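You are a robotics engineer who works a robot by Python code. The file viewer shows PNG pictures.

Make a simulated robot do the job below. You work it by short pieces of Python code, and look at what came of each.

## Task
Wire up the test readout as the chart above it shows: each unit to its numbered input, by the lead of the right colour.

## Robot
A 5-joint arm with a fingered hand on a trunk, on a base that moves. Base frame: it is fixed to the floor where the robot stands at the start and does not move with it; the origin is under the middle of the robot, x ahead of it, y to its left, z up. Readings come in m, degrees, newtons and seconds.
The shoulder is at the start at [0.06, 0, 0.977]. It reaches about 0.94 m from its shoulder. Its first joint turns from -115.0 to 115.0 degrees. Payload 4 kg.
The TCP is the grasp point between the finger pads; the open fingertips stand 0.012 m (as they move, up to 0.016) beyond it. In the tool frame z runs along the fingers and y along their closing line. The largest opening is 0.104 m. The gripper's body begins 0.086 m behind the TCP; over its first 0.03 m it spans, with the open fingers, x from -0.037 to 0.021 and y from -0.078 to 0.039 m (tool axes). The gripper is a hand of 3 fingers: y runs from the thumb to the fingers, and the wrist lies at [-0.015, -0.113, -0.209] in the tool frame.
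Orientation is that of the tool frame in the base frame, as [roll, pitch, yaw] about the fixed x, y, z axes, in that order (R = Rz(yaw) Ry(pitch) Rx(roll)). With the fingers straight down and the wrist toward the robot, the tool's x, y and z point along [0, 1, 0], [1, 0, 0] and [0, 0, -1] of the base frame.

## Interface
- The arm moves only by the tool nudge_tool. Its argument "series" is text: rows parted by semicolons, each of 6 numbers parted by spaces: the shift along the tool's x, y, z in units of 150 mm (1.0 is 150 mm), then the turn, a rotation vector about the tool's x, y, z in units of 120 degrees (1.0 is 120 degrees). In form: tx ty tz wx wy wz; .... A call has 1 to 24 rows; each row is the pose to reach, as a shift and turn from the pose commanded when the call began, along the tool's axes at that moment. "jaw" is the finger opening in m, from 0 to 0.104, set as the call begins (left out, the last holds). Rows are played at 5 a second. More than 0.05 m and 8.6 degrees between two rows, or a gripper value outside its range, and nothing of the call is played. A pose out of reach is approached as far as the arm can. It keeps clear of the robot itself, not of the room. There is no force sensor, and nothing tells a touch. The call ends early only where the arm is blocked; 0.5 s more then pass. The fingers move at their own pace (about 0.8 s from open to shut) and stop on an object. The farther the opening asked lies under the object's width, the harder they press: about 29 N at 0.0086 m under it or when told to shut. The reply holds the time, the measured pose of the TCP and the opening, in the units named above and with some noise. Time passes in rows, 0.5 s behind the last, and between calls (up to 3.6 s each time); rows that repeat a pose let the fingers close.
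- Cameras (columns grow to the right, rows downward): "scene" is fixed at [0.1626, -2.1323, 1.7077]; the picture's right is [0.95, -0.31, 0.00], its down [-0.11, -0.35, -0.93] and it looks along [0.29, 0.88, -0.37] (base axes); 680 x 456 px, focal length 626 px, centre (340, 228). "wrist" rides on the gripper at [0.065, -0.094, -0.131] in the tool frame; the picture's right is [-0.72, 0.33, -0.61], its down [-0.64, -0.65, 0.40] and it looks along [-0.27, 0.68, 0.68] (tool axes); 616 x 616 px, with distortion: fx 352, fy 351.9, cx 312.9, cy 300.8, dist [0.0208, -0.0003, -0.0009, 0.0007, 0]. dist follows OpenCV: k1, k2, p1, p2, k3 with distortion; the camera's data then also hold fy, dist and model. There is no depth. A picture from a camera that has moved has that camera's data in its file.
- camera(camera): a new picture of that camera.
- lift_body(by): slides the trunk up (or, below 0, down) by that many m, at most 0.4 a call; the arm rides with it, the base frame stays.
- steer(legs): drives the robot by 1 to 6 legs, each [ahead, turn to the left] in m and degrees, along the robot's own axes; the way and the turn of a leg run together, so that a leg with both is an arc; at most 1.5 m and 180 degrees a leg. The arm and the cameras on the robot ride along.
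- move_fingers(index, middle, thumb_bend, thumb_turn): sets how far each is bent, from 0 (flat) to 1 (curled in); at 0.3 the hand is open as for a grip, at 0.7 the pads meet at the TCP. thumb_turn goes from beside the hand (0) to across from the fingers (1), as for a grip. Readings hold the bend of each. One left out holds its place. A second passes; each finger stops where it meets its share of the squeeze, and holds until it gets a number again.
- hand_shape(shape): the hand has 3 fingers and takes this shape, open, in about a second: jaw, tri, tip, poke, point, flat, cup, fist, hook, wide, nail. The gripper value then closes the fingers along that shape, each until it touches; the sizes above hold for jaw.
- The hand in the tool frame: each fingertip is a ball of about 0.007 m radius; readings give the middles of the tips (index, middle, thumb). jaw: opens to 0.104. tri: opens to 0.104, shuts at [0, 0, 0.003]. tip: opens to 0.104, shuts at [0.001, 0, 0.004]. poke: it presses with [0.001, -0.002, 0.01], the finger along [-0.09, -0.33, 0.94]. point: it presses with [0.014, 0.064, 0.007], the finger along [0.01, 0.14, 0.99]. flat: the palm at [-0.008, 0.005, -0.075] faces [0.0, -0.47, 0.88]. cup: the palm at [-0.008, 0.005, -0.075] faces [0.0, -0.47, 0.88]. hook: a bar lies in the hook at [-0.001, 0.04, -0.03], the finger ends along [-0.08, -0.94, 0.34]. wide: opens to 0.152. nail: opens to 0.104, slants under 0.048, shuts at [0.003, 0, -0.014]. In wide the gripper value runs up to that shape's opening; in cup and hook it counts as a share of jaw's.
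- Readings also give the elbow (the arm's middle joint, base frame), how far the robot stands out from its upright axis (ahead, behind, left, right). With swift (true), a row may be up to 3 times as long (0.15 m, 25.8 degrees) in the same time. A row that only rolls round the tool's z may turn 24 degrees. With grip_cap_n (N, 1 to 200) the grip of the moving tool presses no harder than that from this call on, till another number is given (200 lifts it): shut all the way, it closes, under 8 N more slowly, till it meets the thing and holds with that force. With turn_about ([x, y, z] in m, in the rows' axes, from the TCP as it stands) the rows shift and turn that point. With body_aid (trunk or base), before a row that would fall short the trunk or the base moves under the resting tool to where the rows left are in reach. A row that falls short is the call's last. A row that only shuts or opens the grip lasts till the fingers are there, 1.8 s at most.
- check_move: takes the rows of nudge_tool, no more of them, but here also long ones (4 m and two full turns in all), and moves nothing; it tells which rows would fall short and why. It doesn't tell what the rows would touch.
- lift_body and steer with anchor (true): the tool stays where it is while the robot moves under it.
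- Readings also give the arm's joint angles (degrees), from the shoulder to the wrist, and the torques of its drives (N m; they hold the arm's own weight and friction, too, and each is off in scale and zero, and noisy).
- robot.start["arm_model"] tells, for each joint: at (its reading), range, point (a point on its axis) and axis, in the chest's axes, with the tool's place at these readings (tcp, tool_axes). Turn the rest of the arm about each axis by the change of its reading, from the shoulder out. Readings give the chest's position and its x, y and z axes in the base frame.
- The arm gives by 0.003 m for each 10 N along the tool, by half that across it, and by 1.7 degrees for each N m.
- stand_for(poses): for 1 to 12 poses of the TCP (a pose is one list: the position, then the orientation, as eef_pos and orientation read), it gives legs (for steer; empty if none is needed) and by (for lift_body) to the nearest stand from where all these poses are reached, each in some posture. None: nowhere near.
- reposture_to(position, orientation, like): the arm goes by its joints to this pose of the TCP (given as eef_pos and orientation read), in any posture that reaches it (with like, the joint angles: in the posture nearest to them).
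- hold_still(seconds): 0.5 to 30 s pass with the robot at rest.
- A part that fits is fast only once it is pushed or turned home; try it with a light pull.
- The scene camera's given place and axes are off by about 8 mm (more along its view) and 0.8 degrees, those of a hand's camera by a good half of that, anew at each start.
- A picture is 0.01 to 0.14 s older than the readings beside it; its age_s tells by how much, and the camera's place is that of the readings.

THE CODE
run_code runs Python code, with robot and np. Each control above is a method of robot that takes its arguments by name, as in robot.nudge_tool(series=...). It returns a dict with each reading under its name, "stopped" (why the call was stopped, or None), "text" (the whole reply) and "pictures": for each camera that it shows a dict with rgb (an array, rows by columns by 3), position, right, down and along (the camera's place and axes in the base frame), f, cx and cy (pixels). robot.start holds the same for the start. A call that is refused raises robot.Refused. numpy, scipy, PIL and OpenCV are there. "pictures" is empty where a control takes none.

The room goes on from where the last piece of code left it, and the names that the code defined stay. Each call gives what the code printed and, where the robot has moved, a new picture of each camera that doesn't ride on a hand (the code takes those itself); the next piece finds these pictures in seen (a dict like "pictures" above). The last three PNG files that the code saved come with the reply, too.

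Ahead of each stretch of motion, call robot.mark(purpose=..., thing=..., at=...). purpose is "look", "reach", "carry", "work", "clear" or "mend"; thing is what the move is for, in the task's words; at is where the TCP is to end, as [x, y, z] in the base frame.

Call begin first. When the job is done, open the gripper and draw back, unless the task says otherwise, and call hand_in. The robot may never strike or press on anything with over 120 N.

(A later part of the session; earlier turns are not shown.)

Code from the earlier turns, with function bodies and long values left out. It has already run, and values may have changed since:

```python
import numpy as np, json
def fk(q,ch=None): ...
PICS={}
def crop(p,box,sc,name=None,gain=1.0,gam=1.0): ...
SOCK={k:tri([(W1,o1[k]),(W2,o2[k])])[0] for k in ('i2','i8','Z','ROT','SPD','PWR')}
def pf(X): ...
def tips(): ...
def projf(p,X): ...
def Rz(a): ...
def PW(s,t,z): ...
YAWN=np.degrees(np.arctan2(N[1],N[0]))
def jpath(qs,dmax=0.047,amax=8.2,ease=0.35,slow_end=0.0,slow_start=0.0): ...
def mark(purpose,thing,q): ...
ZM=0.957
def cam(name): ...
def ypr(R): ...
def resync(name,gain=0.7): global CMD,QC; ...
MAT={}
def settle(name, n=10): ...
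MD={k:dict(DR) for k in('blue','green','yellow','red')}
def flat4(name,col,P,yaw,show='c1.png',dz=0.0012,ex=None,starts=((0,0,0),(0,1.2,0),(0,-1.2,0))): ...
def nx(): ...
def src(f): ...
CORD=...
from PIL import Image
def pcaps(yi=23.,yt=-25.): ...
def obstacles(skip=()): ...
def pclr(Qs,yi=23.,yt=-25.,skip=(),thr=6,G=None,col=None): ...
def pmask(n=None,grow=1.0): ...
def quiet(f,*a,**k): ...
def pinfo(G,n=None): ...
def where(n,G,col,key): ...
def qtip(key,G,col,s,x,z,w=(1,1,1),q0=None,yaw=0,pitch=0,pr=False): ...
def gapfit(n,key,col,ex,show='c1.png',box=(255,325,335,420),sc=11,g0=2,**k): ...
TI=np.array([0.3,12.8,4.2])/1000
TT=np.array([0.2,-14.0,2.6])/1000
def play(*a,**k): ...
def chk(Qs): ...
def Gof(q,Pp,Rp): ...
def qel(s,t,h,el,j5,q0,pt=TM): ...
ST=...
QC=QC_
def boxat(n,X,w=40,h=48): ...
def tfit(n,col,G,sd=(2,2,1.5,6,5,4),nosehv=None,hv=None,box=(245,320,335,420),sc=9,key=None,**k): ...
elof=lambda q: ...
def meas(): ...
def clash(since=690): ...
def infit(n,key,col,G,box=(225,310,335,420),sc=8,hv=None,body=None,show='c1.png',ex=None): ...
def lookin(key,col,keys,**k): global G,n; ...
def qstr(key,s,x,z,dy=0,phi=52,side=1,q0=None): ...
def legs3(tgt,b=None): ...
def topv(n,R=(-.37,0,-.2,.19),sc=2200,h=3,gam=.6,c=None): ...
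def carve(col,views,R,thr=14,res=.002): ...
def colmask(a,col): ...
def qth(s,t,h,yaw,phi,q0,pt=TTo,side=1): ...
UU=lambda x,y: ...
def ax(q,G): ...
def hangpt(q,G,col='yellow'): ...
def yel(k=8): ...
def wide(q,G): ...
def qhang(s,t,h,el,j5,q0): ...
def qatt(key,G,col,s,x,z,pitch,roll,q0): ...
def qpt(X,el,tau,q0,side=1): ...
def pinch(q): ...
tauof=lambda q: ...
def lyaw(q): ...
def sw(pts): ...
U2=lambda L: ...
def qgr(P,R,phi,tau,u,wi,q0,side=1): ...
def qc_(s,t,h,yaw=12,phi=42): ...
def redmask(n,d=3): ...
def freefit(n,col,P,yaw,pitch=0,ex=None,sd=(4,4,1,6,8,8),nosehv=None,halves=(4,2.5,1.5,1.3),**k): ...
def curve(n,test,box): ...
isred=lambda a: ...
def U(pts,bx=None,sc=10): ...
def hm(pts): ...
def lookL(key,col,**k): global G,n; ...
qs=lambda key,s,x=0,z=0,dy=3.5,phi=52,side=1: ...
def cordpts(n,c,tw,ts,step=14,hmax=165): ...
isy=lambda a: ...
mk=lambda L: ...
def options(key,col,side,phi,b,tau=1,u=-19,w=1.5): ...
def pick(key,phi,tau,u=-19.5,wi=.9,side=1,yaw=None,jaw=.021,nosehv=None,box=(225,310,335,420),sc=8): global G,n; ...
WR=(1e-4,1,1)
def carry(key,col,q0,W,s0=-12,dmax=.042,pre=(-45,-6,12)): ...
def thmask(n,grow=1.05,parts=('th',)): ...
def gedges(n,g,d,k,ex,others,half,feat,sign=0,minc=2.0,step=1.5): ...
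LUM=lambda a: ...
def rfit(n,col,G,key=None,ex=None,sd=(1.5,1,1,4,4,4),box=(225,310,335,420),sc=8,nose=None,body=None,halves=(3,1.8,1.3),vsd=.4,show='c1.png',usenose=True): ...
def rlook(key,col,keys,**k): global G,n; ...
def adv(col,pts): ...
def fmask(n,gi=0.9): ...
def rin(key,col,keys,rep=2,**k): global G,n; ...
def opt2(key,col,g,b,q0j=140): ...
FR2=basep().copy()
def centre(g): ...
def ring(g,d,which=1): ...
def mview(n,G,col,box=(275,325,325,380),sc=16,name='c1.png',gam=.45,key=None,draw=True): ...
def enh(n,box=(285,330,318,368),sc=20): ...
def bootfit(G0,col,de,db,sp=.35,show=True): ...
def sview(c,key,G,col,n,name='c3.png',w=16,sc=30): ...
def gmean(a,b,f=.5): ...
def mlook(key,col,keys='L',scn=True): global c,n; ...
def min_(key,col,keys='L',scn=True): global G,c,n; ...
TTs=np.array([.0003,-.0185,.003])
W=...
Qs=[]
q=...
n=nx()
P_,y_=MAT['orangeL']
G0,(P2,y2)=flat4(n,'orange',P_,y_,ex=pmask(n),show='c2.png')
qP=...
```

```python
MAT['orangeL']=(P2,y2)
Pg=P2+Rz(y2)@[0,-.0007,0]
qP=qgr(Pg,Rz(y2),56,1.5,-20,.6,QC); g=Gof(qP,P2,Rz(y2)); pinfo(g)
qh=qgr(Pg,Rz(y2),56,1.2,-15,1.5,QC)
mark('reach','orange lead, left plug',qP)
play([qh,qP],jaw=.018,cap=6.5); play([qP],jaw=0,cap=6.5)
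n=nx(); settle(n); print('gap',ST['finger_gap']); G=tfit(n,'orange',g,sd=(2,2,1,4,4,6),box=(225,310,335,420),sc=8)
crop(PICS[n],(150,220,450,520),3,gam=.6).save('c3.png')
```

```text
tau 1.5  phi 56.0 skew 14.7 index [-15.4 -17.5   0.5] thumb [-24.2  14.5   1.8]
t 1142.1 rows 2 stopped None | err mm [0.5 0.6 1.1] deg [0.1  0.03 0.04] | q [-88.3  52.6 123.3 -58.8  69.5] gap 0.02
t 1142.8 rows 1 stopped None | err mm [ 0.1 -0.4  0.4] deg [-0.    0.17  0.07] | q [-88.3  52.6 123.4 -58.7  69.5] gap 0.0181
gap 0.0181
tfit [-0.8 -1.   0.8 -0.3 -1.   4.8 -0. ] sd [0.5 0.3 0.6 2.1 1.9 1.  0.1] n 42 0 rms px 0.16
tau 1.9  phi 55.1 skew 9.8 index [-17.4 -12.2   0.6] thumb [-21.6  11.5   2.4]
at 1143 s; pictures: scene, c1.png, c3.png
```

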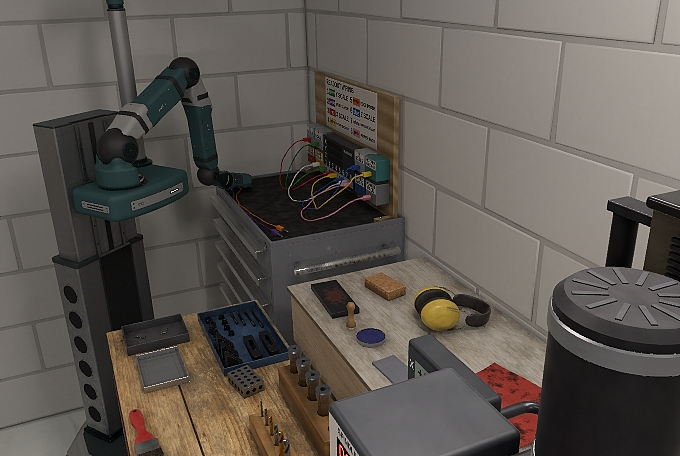

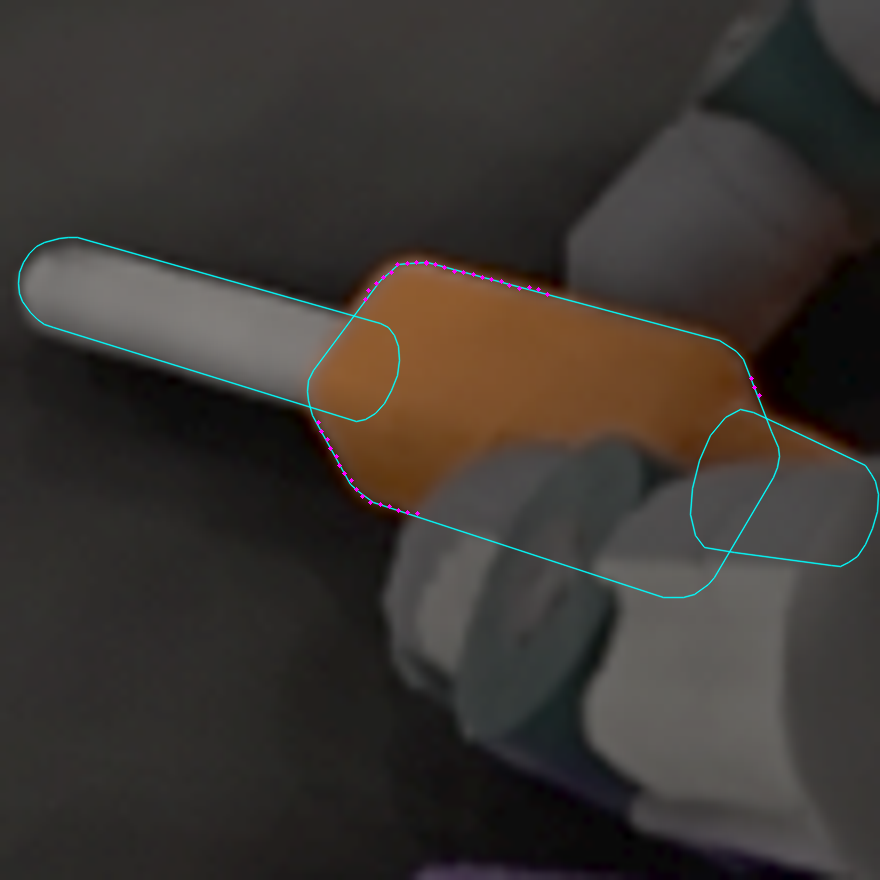

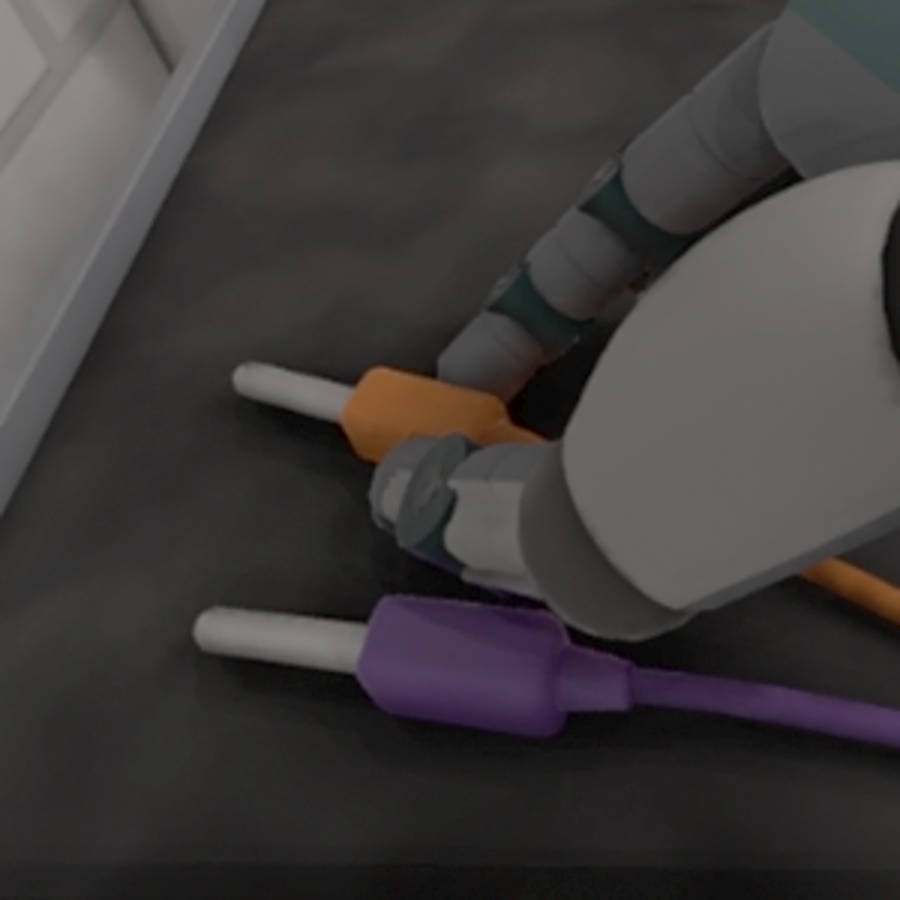

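```python
r=robot.camera(camera='wrist'); print(r['text'][:1500])
print(tips().round(4)); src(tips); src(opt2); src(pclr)
print(CORD.keys())
for k,v in CORD.items(): print(k,np.array([pf(p) for p in v[::max(1,len(v)//8)]]).round(3).tolist())
```

```text
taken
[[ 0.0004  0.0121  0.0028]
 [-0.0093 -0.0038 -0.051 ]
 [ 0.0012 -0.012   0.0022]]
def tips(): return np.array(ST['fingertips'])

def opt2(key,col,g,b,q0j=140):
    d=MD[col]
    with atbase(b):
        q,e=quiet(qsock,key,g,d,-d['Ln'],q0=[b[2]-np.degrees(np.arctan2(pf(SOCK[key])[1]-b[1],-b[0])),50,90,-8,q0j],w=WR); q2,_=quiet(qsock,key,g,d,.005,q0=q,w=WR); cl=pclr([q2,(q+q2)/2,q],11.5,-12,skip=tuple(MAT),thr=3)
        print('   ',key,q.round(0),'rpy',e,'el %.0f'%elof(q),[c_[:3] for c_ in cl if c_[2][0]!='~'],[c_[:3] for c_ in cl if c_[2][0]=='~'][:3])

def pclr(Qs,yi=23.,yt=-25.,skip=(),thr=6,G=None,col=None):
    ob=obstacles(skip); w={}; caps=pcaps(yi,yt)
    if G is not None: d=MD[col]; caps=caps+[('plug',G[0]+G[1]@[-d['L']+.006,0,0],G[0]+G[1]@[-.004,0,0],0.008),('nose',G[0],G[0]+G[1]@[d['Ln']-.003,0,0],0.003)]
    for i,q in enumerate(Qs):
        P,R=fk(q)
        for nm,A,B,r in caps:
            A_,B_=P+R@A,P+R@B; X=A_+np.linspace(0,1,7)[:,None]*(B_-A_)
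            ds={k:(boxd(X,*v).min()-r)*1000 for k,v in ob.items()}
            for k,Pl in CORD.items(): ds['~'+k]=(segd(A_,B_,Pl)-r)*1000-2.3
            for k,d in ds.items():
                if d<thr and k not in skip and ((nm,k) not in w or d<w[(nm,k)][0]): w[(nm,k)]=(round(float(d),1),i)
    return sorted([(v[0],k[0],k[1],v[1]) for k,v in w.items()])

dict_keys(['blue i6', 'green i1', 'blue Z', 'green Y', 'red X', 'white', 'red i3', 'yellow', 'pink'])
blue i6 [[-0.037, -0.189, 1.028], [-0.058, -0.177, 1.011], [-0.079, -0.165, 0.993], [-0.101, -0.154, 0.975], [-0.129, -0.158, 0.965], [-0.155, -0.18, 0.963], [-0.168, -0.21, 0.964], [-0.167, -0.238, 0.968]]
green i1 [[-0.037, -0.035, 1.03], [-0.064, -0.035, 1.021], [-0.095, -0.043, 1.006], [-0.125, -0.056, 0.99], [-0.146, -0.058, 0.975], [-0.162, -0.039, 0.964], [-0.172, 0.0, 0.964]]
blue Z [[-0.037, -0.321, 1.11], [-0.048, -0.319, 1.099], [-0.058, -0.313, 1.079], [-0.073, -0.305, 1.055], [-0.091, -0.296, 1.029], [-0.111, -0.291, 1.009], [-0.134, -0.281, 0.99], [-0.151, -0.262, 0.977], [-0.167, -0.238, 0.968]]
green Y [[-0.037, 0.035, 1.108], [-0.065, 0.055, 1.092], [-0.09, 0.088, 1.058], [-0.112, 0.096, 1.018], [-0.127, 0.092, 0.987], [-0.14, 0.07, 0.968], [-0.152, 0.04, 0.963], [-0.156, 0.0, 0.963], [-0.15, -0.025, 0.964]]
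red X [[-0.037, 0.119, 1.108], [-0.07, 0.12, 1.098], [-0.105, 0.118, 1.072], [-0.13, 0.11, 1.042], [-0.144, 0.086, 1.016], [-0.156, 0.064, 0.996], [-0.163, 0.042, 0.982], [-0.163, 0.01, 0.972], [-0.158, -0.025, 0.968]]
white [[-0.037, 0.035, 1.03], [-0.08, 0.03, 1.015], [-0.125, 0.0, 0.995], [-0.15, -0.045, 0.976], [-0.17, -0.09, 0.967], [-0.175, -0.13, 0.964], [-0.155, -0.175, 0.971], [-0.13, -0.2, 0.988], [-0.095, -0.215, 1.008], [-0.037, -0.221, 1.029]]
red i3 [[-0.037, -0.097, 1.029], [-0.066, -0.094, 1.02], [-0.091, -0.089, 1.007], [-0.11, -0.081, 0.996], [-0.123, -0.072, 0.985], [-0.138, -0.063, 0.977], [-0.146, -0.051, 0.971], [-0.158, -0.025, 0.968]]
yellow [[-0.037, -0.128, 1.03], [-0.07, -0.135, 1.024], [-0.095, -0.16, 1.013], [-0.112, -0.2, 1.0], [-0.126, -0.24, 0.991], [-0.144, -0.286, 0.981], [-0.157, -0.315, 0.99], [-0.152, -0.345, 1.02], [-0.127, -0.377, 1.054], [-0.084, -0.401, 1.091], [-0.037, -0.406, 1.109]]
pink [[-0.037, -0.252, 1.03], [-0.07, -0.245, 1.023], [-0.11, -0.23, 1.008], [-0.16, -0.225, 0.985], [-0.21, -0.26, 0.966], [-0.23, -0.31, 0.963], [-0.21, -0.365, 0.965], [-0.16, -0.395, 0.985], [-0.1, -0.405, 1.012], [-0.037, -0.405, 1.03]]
at 1143 s; pictures: none, as the robot has not moved
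```

```python
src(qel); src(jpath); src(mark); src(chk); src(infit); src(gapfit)
opt2('i5','orange',G,FR2,140)
print(WR)
```

```text
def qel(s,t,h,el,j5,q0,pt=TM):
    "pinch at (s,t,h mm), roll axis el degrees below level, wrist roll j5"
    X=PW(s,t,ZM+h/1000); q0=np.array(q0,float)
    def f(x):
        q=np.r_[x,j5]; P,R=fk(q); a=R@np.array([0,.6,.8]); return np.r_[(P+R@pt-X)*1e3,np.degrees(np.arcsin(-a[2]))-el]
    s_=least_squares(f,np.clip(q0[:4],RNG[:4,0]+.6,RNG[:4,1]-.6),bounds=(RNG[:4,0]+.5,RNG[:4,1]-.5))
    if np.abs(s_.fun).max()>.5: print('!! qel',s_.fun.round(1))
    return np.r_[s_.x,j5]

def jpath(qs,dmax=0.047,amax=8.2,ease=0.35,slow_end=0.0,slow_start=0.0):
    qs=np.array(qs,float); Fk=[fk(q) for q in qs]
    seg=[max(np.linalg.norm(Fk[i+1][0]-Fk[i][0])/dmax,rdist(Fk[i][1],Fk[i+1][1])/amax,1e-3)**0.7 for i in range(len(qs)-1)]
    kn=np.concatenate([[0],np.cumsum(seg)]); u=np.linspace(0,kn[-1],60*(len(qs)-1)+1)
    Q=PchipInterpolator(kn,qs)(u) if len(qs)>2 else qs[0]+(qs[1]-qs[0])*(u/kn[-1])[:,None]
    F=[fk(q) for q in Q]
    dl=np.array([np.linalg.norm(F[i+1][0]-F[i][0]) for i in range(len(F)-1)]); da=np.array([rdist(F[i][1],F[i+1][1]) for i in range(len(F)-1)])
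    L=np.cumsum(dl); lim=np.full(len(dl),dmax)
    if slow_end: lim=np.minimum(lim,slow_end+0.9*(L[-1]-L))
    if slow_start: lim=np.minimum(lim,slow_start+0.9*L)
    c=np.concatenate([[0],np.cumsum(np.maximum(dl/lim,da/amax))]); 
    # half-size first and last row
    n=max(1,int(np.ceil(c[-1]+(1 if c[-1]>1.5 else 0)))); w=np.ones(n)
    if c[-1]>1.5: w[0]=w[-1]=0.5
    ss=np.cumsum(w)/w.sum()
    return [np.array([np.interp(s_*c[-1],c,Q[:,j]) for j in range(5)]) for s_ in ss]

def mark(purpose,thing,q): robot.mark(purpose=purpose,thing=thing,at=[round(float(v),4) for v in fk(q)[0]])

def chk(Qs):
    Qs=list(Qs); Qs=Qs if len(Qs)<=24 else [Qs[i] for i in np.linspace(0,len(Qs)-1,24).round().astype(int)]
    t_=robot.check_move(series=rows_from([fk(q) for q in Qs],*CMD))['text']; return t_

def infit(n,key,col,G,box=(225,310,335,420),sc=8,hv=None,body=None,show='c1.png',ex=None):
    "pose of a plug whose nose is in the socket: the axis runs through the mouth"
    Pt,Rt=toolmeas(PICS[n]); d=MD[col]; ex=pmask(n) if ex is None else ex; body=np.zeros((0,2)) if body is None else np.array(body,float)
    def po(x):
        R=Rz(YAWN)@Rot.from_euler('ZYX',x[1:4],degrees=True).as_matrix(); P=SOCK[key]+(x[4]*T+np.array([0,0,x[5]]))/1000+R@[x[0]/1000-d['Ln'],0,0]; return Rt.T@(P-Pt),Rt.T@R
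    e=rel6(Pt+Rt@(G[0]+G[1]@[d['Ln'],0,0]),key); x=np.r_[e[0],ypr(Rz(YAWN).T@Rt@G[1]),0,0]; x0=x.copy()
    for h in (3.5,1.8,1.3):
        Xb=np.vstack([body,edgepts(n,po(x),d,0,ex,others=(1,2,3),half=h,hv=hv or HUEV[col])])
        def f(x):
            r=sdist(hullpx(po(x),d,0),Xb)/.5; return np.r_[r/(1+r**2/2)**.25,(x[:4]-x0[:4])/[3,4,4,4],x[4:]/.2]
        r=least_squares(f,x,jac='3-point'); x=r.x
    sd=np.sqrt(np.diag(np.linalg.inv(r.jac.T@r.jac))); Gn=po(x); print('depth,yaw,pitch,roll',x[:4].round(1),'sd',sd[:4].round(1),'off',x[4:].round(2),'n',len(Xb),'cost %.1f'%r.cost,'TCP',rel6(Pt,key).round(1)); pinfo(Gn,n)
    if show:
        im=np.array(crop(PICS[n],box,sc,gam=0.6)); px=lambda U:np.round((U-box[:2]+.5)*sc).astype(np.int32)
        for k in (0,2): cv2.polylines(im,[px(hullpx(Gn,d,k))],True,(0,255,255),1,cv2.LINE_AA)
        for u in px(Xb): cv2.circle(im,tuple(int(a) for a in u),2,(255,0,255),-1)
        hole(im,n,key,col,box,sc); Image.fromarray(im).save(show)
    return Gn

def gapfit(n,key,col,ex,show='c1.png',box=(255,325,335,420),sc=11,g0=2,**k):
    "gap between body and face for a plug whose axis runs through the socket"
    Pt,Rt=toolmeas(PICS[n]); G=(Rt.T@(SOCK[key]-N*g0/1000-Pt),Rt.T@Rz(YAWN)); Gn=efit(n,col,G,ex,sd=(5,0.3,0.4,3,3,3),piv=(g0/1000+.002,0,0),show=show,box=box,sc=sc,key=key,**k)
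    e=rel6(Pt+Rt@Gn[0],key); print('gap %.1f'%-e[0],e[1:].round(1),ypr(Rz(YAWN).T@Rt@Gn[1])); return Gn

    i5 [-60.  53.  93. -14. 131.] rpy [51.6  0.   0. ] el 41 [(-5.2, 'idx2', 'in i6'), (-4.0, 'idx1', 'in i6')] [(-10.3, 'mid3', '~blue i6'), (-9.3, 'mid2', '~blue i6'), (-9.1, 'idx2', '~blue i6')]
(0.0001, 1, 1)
at 1143 s; pictures: none, as the robot has not moved
```

```python
q=np.array([-60,53,93,-14,131.])
for s in (-2,8,14,18,22,26,29.8):
    q=quiet(qtip,'i5',G,'orange',s,0,0,w=WR,q0=q); cl=pclr([q],12,-12,skip=tuple(MAT),thr=4)
    print(s,q.round(1),[c_[:3] for c_ in cl if c_[2][0]!='~'],[c_[:3] for c_ in cl if c_[2][0]=='~'][:4])
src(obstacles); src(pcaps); print(MD['blue'],MD['yellow'],MD['orange'])
```

```text
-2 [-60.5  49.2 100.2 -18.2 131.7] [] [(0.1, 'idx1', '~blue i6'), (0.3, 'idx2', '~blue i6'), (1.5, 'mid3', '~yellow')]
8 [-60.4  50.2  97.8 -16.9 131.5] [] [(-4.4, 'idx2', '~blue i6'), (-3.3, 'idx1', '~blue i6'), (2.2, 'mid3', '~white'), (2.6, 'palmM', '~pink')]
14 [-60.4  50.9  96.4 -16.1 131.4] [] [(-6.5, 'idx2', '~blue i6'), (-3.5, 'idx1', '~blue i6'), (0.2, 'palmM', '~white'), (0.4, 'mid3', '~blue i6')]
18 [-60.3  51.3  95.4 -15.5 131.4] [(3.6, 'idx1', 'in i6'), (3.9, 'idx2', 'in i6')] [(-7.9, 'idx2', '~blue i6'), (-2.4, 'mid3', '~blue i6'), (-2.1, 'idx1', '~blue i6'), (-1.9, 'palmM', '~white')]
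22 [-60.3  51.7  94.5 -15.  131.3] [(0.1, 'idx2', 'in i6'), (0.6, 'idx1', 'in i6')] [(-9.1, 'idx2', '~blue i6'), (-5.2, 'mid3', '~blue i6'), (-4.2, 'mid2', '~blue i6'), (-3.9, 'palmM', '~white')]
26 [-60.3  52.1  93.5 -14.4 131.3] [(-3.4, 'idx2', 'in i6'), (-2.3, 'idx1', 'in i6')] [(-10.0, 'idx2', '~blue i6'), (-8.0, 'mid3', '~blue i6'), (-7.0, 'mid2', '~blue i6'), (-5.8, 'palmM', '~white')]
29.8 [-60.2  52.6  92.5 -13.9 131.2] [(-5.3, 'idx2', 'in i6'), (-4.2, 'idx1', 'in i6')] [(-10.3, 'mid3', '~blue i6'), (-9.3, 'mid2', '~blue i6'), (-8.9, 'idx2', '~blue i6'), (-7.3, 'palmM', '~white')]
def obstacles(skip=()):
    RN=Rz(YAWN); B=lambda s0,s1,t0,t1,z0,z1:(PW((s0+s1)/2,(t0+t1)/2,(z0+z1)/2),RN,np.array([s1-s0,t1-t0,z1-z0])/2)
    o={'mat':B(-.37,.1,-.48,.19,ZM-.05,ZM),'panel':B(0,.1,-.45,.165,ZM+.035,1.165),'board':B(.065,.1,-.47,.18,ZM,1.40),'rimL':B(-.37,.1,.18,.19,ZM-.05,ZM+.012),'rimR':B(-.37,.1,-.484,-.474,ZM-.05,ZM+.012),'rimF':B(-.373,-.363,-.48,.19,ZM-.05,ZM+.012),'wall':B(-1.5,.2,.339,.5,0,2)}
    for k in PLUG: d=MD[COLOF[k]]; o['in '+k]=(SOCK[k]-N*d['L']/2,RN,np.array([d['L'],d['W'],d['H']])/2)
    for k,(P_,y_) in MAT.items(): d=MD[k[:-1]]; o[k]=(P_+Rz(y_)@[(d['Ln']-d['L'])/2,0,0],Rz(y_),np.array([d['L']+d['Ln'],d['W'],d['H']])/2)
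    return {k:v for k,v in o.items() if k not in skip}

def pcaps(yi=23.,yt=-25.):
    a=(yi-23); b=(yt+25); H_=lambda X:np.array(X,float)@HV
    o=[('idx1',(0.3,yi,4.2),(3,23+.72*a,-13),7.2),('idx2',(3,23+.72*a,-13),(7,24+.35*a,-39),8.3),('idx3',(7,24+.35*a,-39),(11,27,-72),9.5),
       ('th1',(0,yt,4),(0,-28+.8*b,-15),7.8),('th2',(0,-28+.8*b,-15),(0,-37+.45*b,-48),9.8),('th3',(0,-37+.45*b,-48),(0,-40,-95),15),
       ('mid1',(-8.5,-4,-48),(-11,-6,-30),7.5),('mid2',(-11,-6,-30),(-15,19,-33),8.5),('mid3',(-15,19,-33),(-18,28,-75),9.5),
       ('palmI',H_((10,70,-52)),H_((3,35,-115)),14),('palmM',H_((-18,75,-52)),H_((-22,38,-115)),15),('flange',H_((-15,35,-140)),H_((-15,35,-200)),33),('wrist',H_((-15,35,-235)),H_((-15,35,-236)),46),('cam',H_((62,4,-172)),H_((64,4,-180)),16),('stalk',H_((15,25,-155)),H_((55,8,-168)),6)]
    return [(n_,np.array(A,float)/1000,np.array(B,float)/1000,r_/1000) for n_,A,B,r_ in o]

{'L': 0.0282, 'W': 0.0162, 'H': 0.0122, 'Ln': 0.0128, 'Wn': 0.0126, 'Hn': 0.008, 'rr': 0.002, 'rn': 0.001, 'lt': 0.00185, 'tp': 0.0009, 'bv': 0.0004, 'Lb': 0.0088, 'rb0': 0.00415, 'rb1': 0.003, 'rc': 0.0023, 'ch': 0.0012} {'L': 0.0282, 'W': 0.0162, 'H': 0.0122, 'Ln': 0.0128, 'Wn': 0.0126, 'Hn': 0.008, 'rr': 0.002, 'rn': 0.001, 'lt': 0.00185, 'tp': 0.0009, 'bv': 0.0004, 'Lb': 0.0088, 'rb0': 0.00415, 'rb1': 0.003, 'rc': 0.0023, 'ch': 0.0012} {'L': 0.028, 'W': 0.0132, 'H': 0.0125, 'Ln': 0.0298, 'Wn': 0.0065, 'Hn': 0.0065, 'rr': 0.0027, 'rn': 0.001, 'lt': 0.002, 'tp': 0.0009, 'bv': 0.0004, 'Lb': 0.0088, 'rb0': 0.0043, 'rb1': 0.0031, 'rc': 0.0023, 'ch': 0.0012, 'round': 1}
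at 1143 s; pictures: none, as the robot has not moved
```

```python
resync(n,1)
MAT.pop('orangeL',None)
Qs=carry('i5','orange',np.array([-60,50,100,-18,131.]),[(-.295,.06,75),(-.265,-.04,150),(-.18,-.13,150)],s0=-8,pre=(-38,-4,22))
for q in Qs[::2]:
    P,R=fk(q); Rp=R@G[1]; print(q.round(0),(pf(P)-[0,0,ZM]).round(3),ypr(Rz(YAWN).T@Rp))
```

```text
[-60.6  48.7 101.6 -19.  131.8] [52.  0.  0.]
16 [(-0.6, 'mid3', '~yellow', 15), (1.4, 'mid2', '~yellow', 14), (2.2, 'idx1', '~blue i6', 15)]
every row is in reach
fingerti
[-88.  52. 124. -58.  69.] [-0.296  0.093  0.016] [65.9 -0.9 -0.2]
[-88.  47. 127. -56.  73.] [-0.298  0.084  0.042] [63.5 -1.8  3. ]
[-83.  35. 134. -48.  85.] [-0.289  0.037  0.101] [52.4 -4.7 13.5]
[-76.  24. 139. -41.  94.] [-0.271 -0.025  0.151] [40.7 -5.9 20.9]
[-69.  24. 136. -34. 104.] [-0.237 -0.088  0.146] [26.9 -3.8 30.1]
[-63.  28. 127. -28. 115.] [-0.175 -0.136  0.15 ] [13.8 -4.  39.4]
[-62.  38. 115. -23. 130.] [-0.114 -0.152  0.114] [ 2.5 -1.1 50.7]
[-61.  48. 103. -19. 132.] [-0.065 -0.161  0.074] [-0.2  0.1 52.4]
at 1143 s; pictures: scene
```

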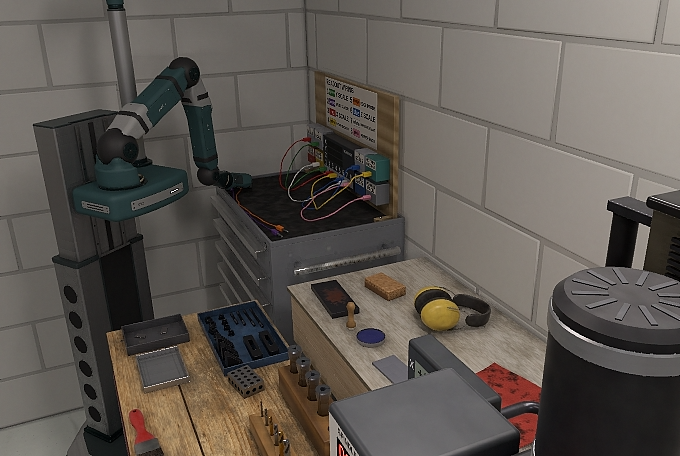

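```python
mark('carry','orange lead, left plug, to input 5',Qs[-1])
play(Qs[:5],jaw=0,cap=9)
n=nx(); settle(n); print('gap',ST['finger_gap'],tips().round(4).tolist()); G=rfit(n,'orange',G,box=(225,310,335,420))
crop(PICS[n],(150,220,450,520),3,gam=.6).save('c3.png')
```

```text
t 1144.3 rows 5 stopped None | err mm [-0.9  1.  -1. ] deg [ 0.09 -0.25  0.17] | q [-83.2  34.7 134.2 -48.7  85.2] gap 0.0125
gap 0.0125 [[0.0004, 0.0121, 0.0028], [-0.0079, -0.0029, -0.057], [0.0001, -0.0128, 0.0019]]
rfit [ 0.5  0.5 -0.1  0.8  0.   5.  -0.1] sd [0.3 0.3 0.5 2.1 0.4 0.3 0.1] n 64 52 cost 4.8
tau 1.1  phi 55.3 skew 4.8 index [-19.  -12.7   0.9] thumb [-22.   12.1   1.7]
at 1144 s; pictures: scene, c1.png, c3.png
```

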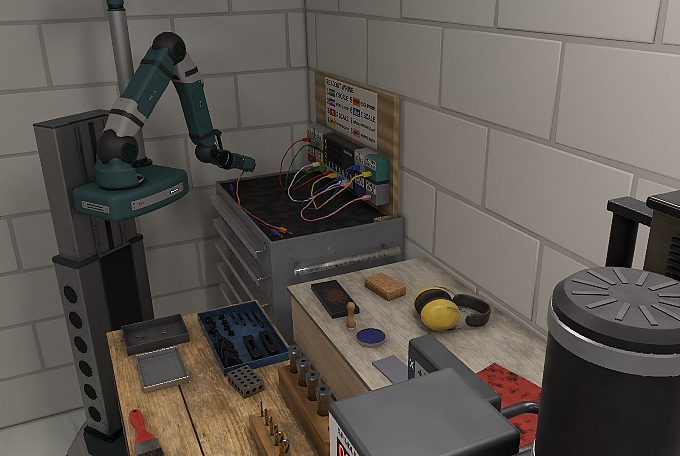

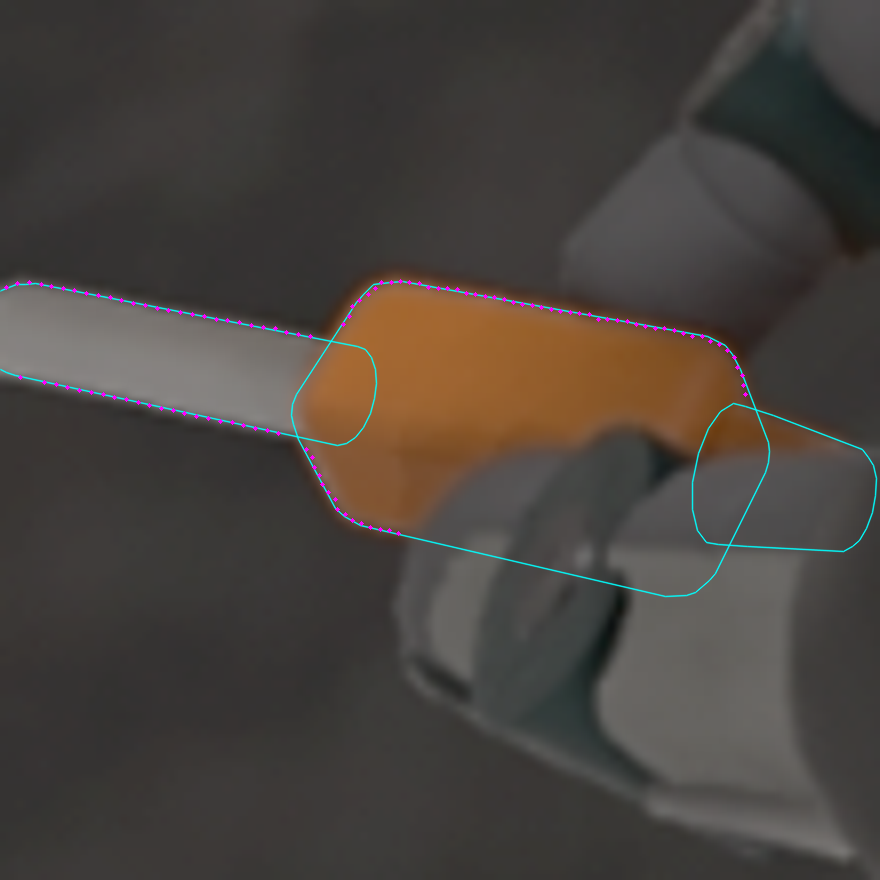

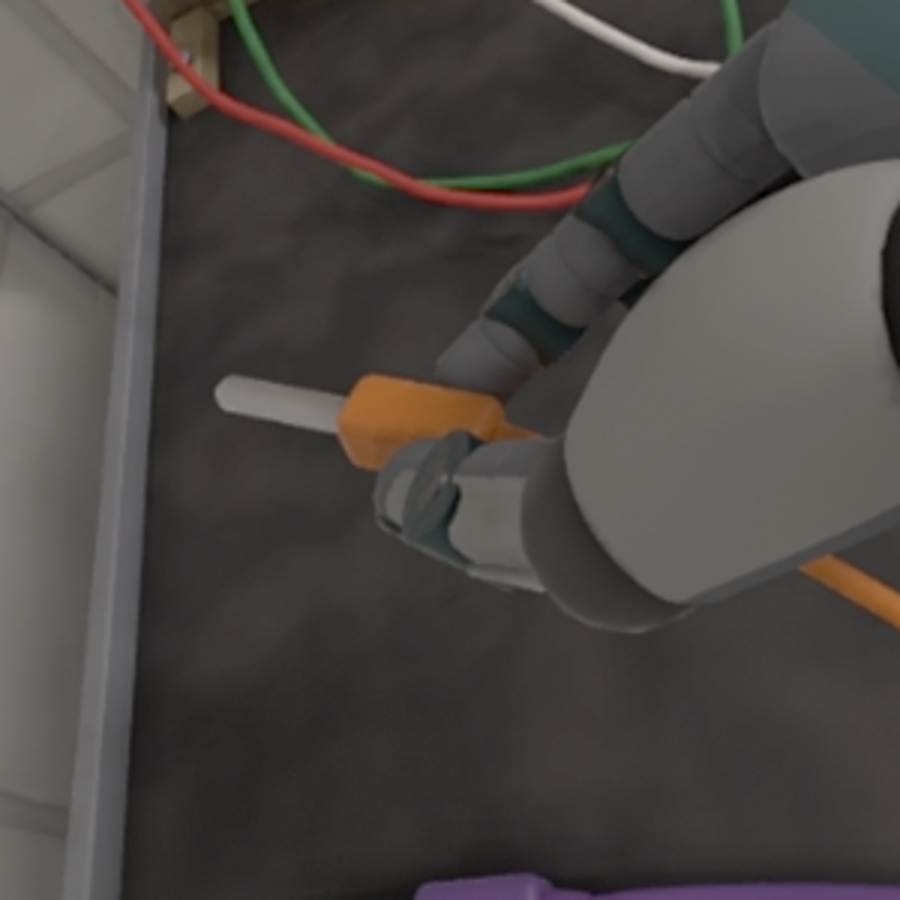

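```python
qS=qtip('i5',G,'orange',-8,0,0,w=WR,q0=np.array([-60,50,100,-18,131.]),pr=True); q2=qtip('i5',G,'orange',-38,-4,22,w=WR,q0=qS)
q=qS
for s in (18,22,26,29.8):
    q=quiet(qtip,'i5',G,'orange',s,0,0,w=WR,q0=q); cl=pclr([q],12,-12,skip=tuple(MAT),thr=4)
    print(s,q.round(1),[c_[:3] for c_ in cl if c_[2][0]!='~'])
a=Qs[7].copy(); b=Qs[10].copy(); b[4]+=.5*(qS[4]-131.8)
Q2=jpath([QC,a,b,q2,qS],dmax=.042,slow_end=.01); print(len(Q2),pclr(Q2,12,-12,thr=3,G=G,col='orange',skip=tuple(MAT)))
play(Q2,jaw=0,cap=10)
n=nx(); settle(n); crop(PICS[n],(120,200,420,500),3,gam=.6).save('c3.png')
print(projf(cam(n),np.array([SOCK[k] for k in ('i3','i4','i5','i6')])))
```

```text
[-60.8  47.8 100.4 -13.4 136.5] [55.8  0.   0. ]
18 [-60.6  50.6  94.2 -10.  136.1] []
22 [-60.5  51.   93.2  -9.4 136. ] [(2.2, 'idx2', 'in i6'), (2.5, 'idx1', 'in i6')]
26 [-60.5  51.5  92.2  -8.8 136. ] [(-1.4, 'idx2', 'in i6'), (-0.3, 'idx1', 'in i6')]
29.8 [-60.4  51.9  91.2  -8.3 135.9] [(-4.2, 'idx2', 'in i6'), (-3.1, 'idx1', 'in i6')]
12 [(-1.4, 'mid3', '~yellow', 11), (0.3, 'mid2', '~yellow', 11), (2.5, 'idx1', '~blue i6', 11)]
t 1147.7 rows 12 stopped None | err mm [-0.4  0.6  0.7] deg [ 0.17 -0.11  0.02] | q [-61.   47.7 100.5 -13.6 136.6] gap 0.01
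settled after 2
[[216.2934 446.2546]
 [215.0021 397.415 ]
 [213.5781 346.3506]
 [212.0013 292.7608]]
at 1148 s; pictures: scene, c3.png
```

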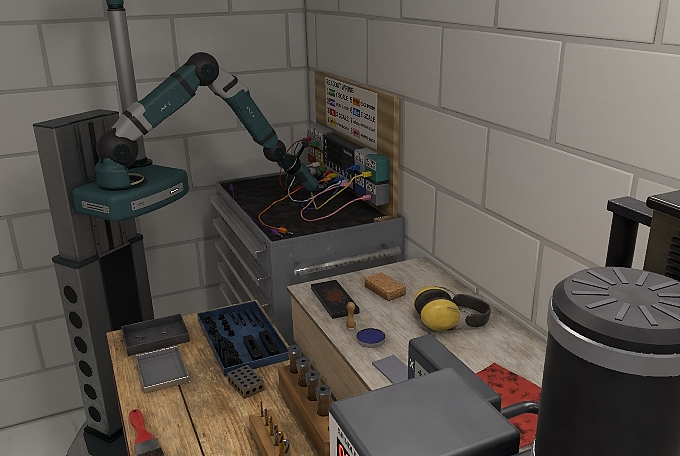

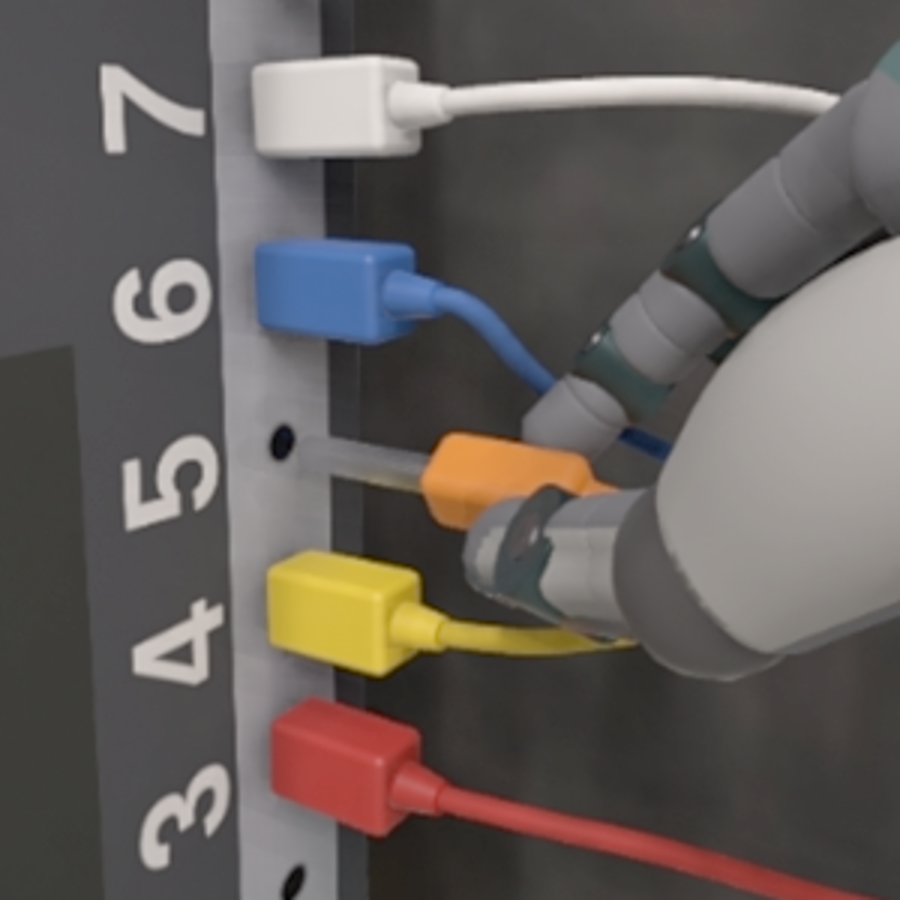

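```python
e=rlook('i5','orange',('i5','i2'),box=(200,310,320,400),sc=9)
```

```text
settled after 4
force [-2.5  0.3  2.8] gap 0.01
pnp [ 0.26 -0.37 -0.18 -0.07  0.   -0.  ] res px [-0.02  0.    0.01 -0.01]
rfit [ 0.6  0.   0.4 -1.8 -1.9  1.8 -0.2] sd [0.3 0.3 0.5 2.1 0.4 0.3 0.1] n 66 53 cost 9.8
tau 3.1  phi 53.5 skew 2.9 index [-19.5 -13.3   0.3] thumb [-21.7  10.6   1.2]
tip (s,right,up) [-7.39  0.37  2.36] ypr [-0.5 -2.7 54.1]
at 1148 s; pictures: c1.png
```

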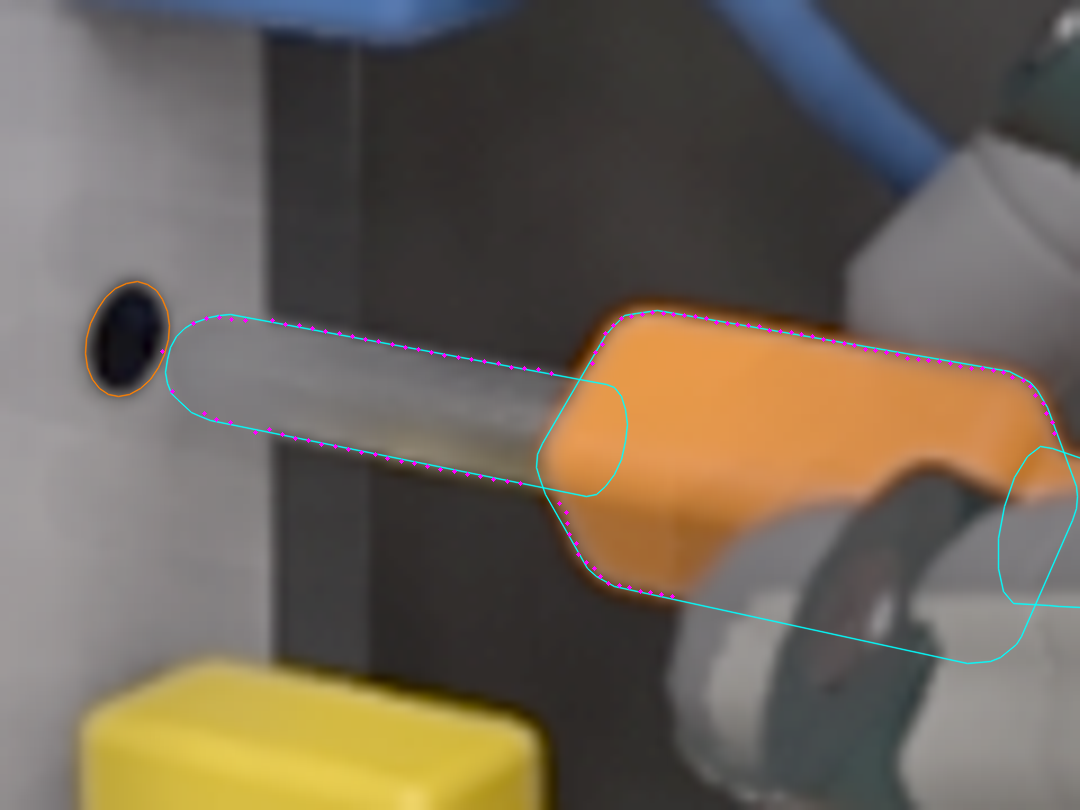

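```python
print(tips().round(4),TI,TT)
resync(n,1); mark('work','orange plug into input 5',qtip('i5',G,'orange',29.8,0,0,w=WR))
q=qtip('i5',G,'orange',-2.5,0,0,w=WR,pr=True); play([q],jaw=0,cap=10)
e=rlook('i5','orange',('i2',),box=(200,310,320,400),sc=9)
```

```text
[[ 0.0008  0.0128  0.0031]
 [-0.0079 -0.0029 -0.057 ]
 [-0.0001 -0.0112  0.0026]] [0.0003 0.0128 0.0042] [ 0.0002 -0.014   0.0026]
[-60.8  47.9  97.9  -8.4 135.7] [53.1  0.   0. ]
t 1148.3 rows 1 stopped None | err mm [-0.9  0.7  1.6] deg [ 0.05 -0.01  0.05] | q [-60.9  47.6  98.1  -8.3 135.8] gap 0.01
settled after 2
force [-1.6  0.8  2.3] gap 0.01
pnp [-0.18 -0.06 -0.22 -0.02  0.01  0.01] res px [ 0.01 -0.  ]
rfit [-0.   0.   0.  -0.5 -0.3  0.2 -0.1] sd [0.3 0.3 0.5 2.  0.4 0.2 0.1] n 66 59 cost 8.4
tau 3.5  phi 53.2 skew 2.7 index [-19.5 -13.3   0.2] thumb [-21.6  10.6   1.2]
tip (s,right,up) [-2.77 -0.75  0.94] ypr [-0.1 -0.3 52.7]
at 1148 s; pictures: scene, c1.png
```

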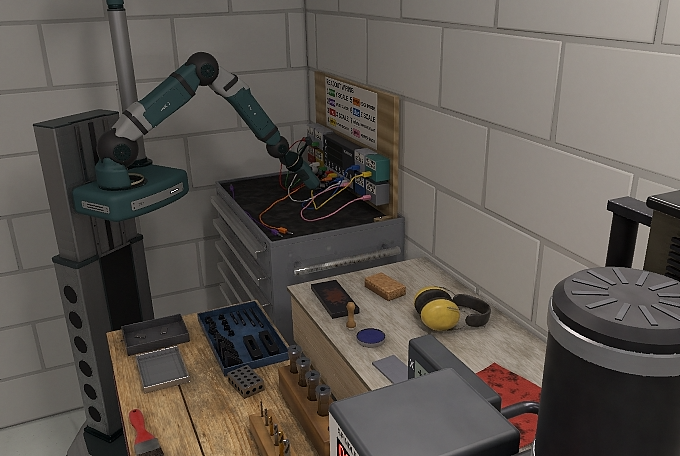

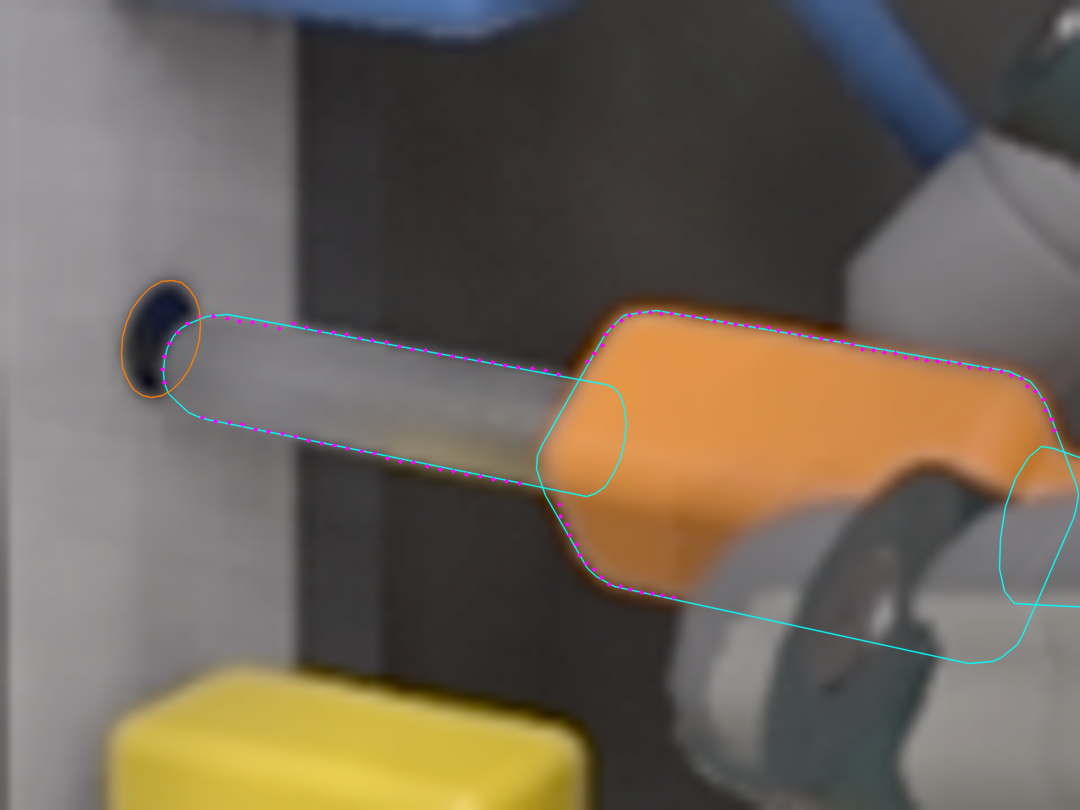

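```python
def rfit2(n,col,G,**k):
    global TI,TT
    a,b=TI,TT; tp_=np.array(PICS[n]['st']['fingertips']); TI,TT=tp_[0]+[0,-.0002,0],tp_[2]+[0,-.0002,0]
    try: return rfit(n,col,G,**k)
    finally: TI,TT=a,b
for vs in (.3,3):
    g=rfit2(n,'orange',G,key='i5',vsd=vs,sd=(3,3,3,4,4,4),show=None); where(n,g,'orange','i5')
```

```text
rfit [ 0.9 -1.  -1.6  1.1 -0.8  0.6 -0. ] sd [0.3 0.3 0.4 2.1 0.4 0.2 0.1] n 65 59 cost 7.8
tau 2.4  phi 52.4 skew 2.1 index [-20.5 -12.2   2.1] thumb [-22.3  11.7   2.7]
tip (s,right,up) [-1.89 -1.13 -0.01] ypr [-0.4 -1.3 53.8]
rfit [ 0.6 -0.6 -1.   0.5 -0.5  0.3 -0.1] sd [0.7 0.8 1.2 2.1 0.7 0.4 0.1] n 66 59 cost 8.6
tau 3.1  phi 52.7 skew 2.3 index [-20.2 -12.6   1.3] thumb [-22.1  11.3   2.2]
tip (s,right,up) [-2.2  -1.    0.33] ypr [-0.3 -0.9 53.2]
at 1148 s; pictures: none, as the robot has not moved
```

```python
G=rfit2(n,'orange',G,key='i5',vsd=.5,sd=(3,3,3,4,4,4),show=None)
play(adv('orange',[(.5,1.0,-.1),(4,1.0,-.1),(10,1.0,-.1)]),jaw=0,cap=10)
e=rlook('i5','orange',('i2',),box=(200,310,320,400),sc=9,usenose=False)
```

```text
rfit [ 0.8 -0.9 -1.5  1.1 -0.8  0.6 -0. ] sd [0.4 0.4 0.6 2.1 0.4 0.3 0.1] n 66 59 cost 8.1
tau 2.5  phi 52.4 skew 2.1 index [-20.4 -12.3   1.9] thumb [-22.2  11.7   2.6]
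t 1149.9 rows 3 stopped None | err mm [-0.6  0.6 -0.3] deg [ 0.17 -0.12  0.01] | q [-60.7  48.8  95.7  -7.2 135.6] gap 0.01
force [-3.2  0.7  2.7] gap 0.01
pnp [ 0.15 -0.27 -0.15 -0.02  0.01 -0.03] res px [-0.   -0.01]
rfit [-0.5  0.7  0.8  0.2  0.8 -0.4 -0. ] sd [0.3 0.3 0.5 2.2 0.9 0.7 0.1] n 66 0 cost 4.5
tau 2.2  phi 53.2 skew 2.5 index [-19.9 -13.    1.1] thumb [-21.8  10.9   1.6]
tip (s,right,up) [ 7.48 -0.01 -0.96] ypr [-0.  -0.6 54. ]
at 1150 s; pictures: scene, c1.png
```

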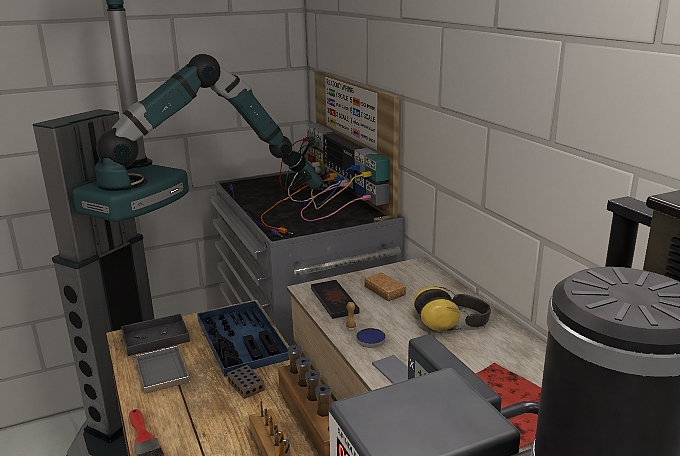

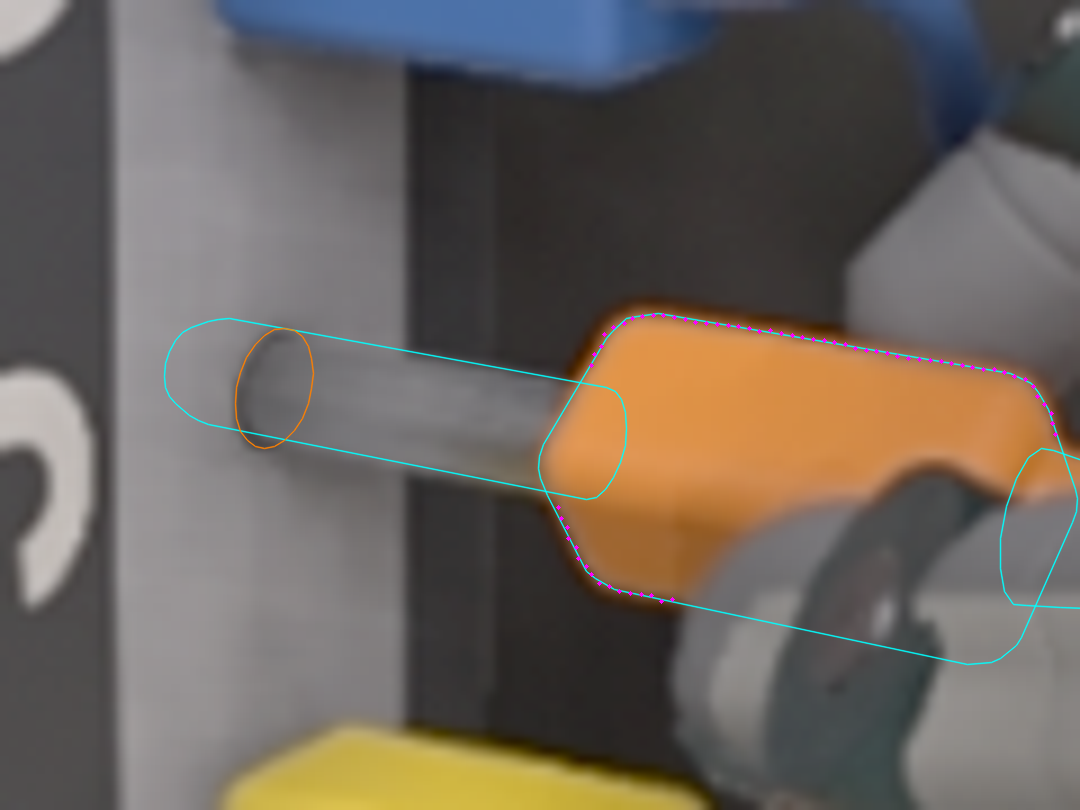

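```python
G=rfit2(n,'orange',G,key='i5',vsd=.5,sd=(3,3,3,4,4,4),show=None,usenose=False); where(n,G,'orange','i5')
q=QC
for s in (22,24,26,29.8):
    q=quiet(qtip,'i5',G,'orange',s,0,0,w=WR,q0=q); cl=pclr([q],12.8,-12,skip=tuple(MAT),thr=4)
    print(s,q.round(1),[c_[:3] for c_ in cl if c_[2][0]!='~'])
play(hm([(6,0,1.0),(15,0,1.3)]),jaw=0,cap=10)
rin('i5','orange',('i2',),box=(215,300,335,410),sc=8)
crop(PICS[n],(170,220,420,470),4,gam=.6).save('c3.png')
```

```text
rfit [ 0.5 -0.7 -1.   0.5 -0.9  0.8  0. ] sd [0.4 0.4 0.7 2.2 1.  0.8 0.1] n 66 0 cost 3.0
tau 1.7  phi 52.4 skew 1.7 index [-20.5 -12.2   2.2] thumb [-22.2  11.7   2.6]
tip (s,right,up) [ 8.   -0.17 -1.15] ypr [-0.3 -1.8 54.4]
22 [-60.4  50.2  91.2  -2.2 135. ] [(2.8, 'idx1', 'in i6'), (3.4, 'idx2', 'in i6')]
24 [-60.4  50.4  90.7  -1.9 134.9] [(1.4, 'idx1', 'in i6'), (1.5, 'idx2', 'in i6')]
26 [-60.4  50.7  90.2  -1.7 134.9] [(-0.5, 'idx2', 'in i6'), (-0.1, 'idx1', 'in i6')]
29.8 [-60.4  51.1  89.2  -1.1 134.9] [(-3.9, 'idx2', 'in i6'), (-2.8, 'idx1', 'in i6')]
t 1150.8 rows 2 stopped None | err mm [-4.7 -0.3  0.1] deg [ 0.17  0.13 -0.18] | q [-60.5  50.1  92.6  -5.1 135.6] gap 0.0087
force [-10.    1.1   2.9] gap 0.0087 thumb [ 0.0002 -0.0098  0.0023]
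pnp [ 0.39 -0.7  -0.43 -0.05  0.01 -0.07] res px [-0.   -0.02]
depth,yaw,pitch,roll [18.6  2.2 -2.3 54.4] sd [3.  1.3 3.8 4. ] off [0.02 0.01] n 10 cost 2.1 TCP [-35.1   3.7   1.4]
tau 1.6  phi 54.2 skew -0.5 index [-20.8  -8.3   1.8] thumb [-21.9  10.7   2.7]
at 1151 s; pictures: scene, c1.png, c3.png
```

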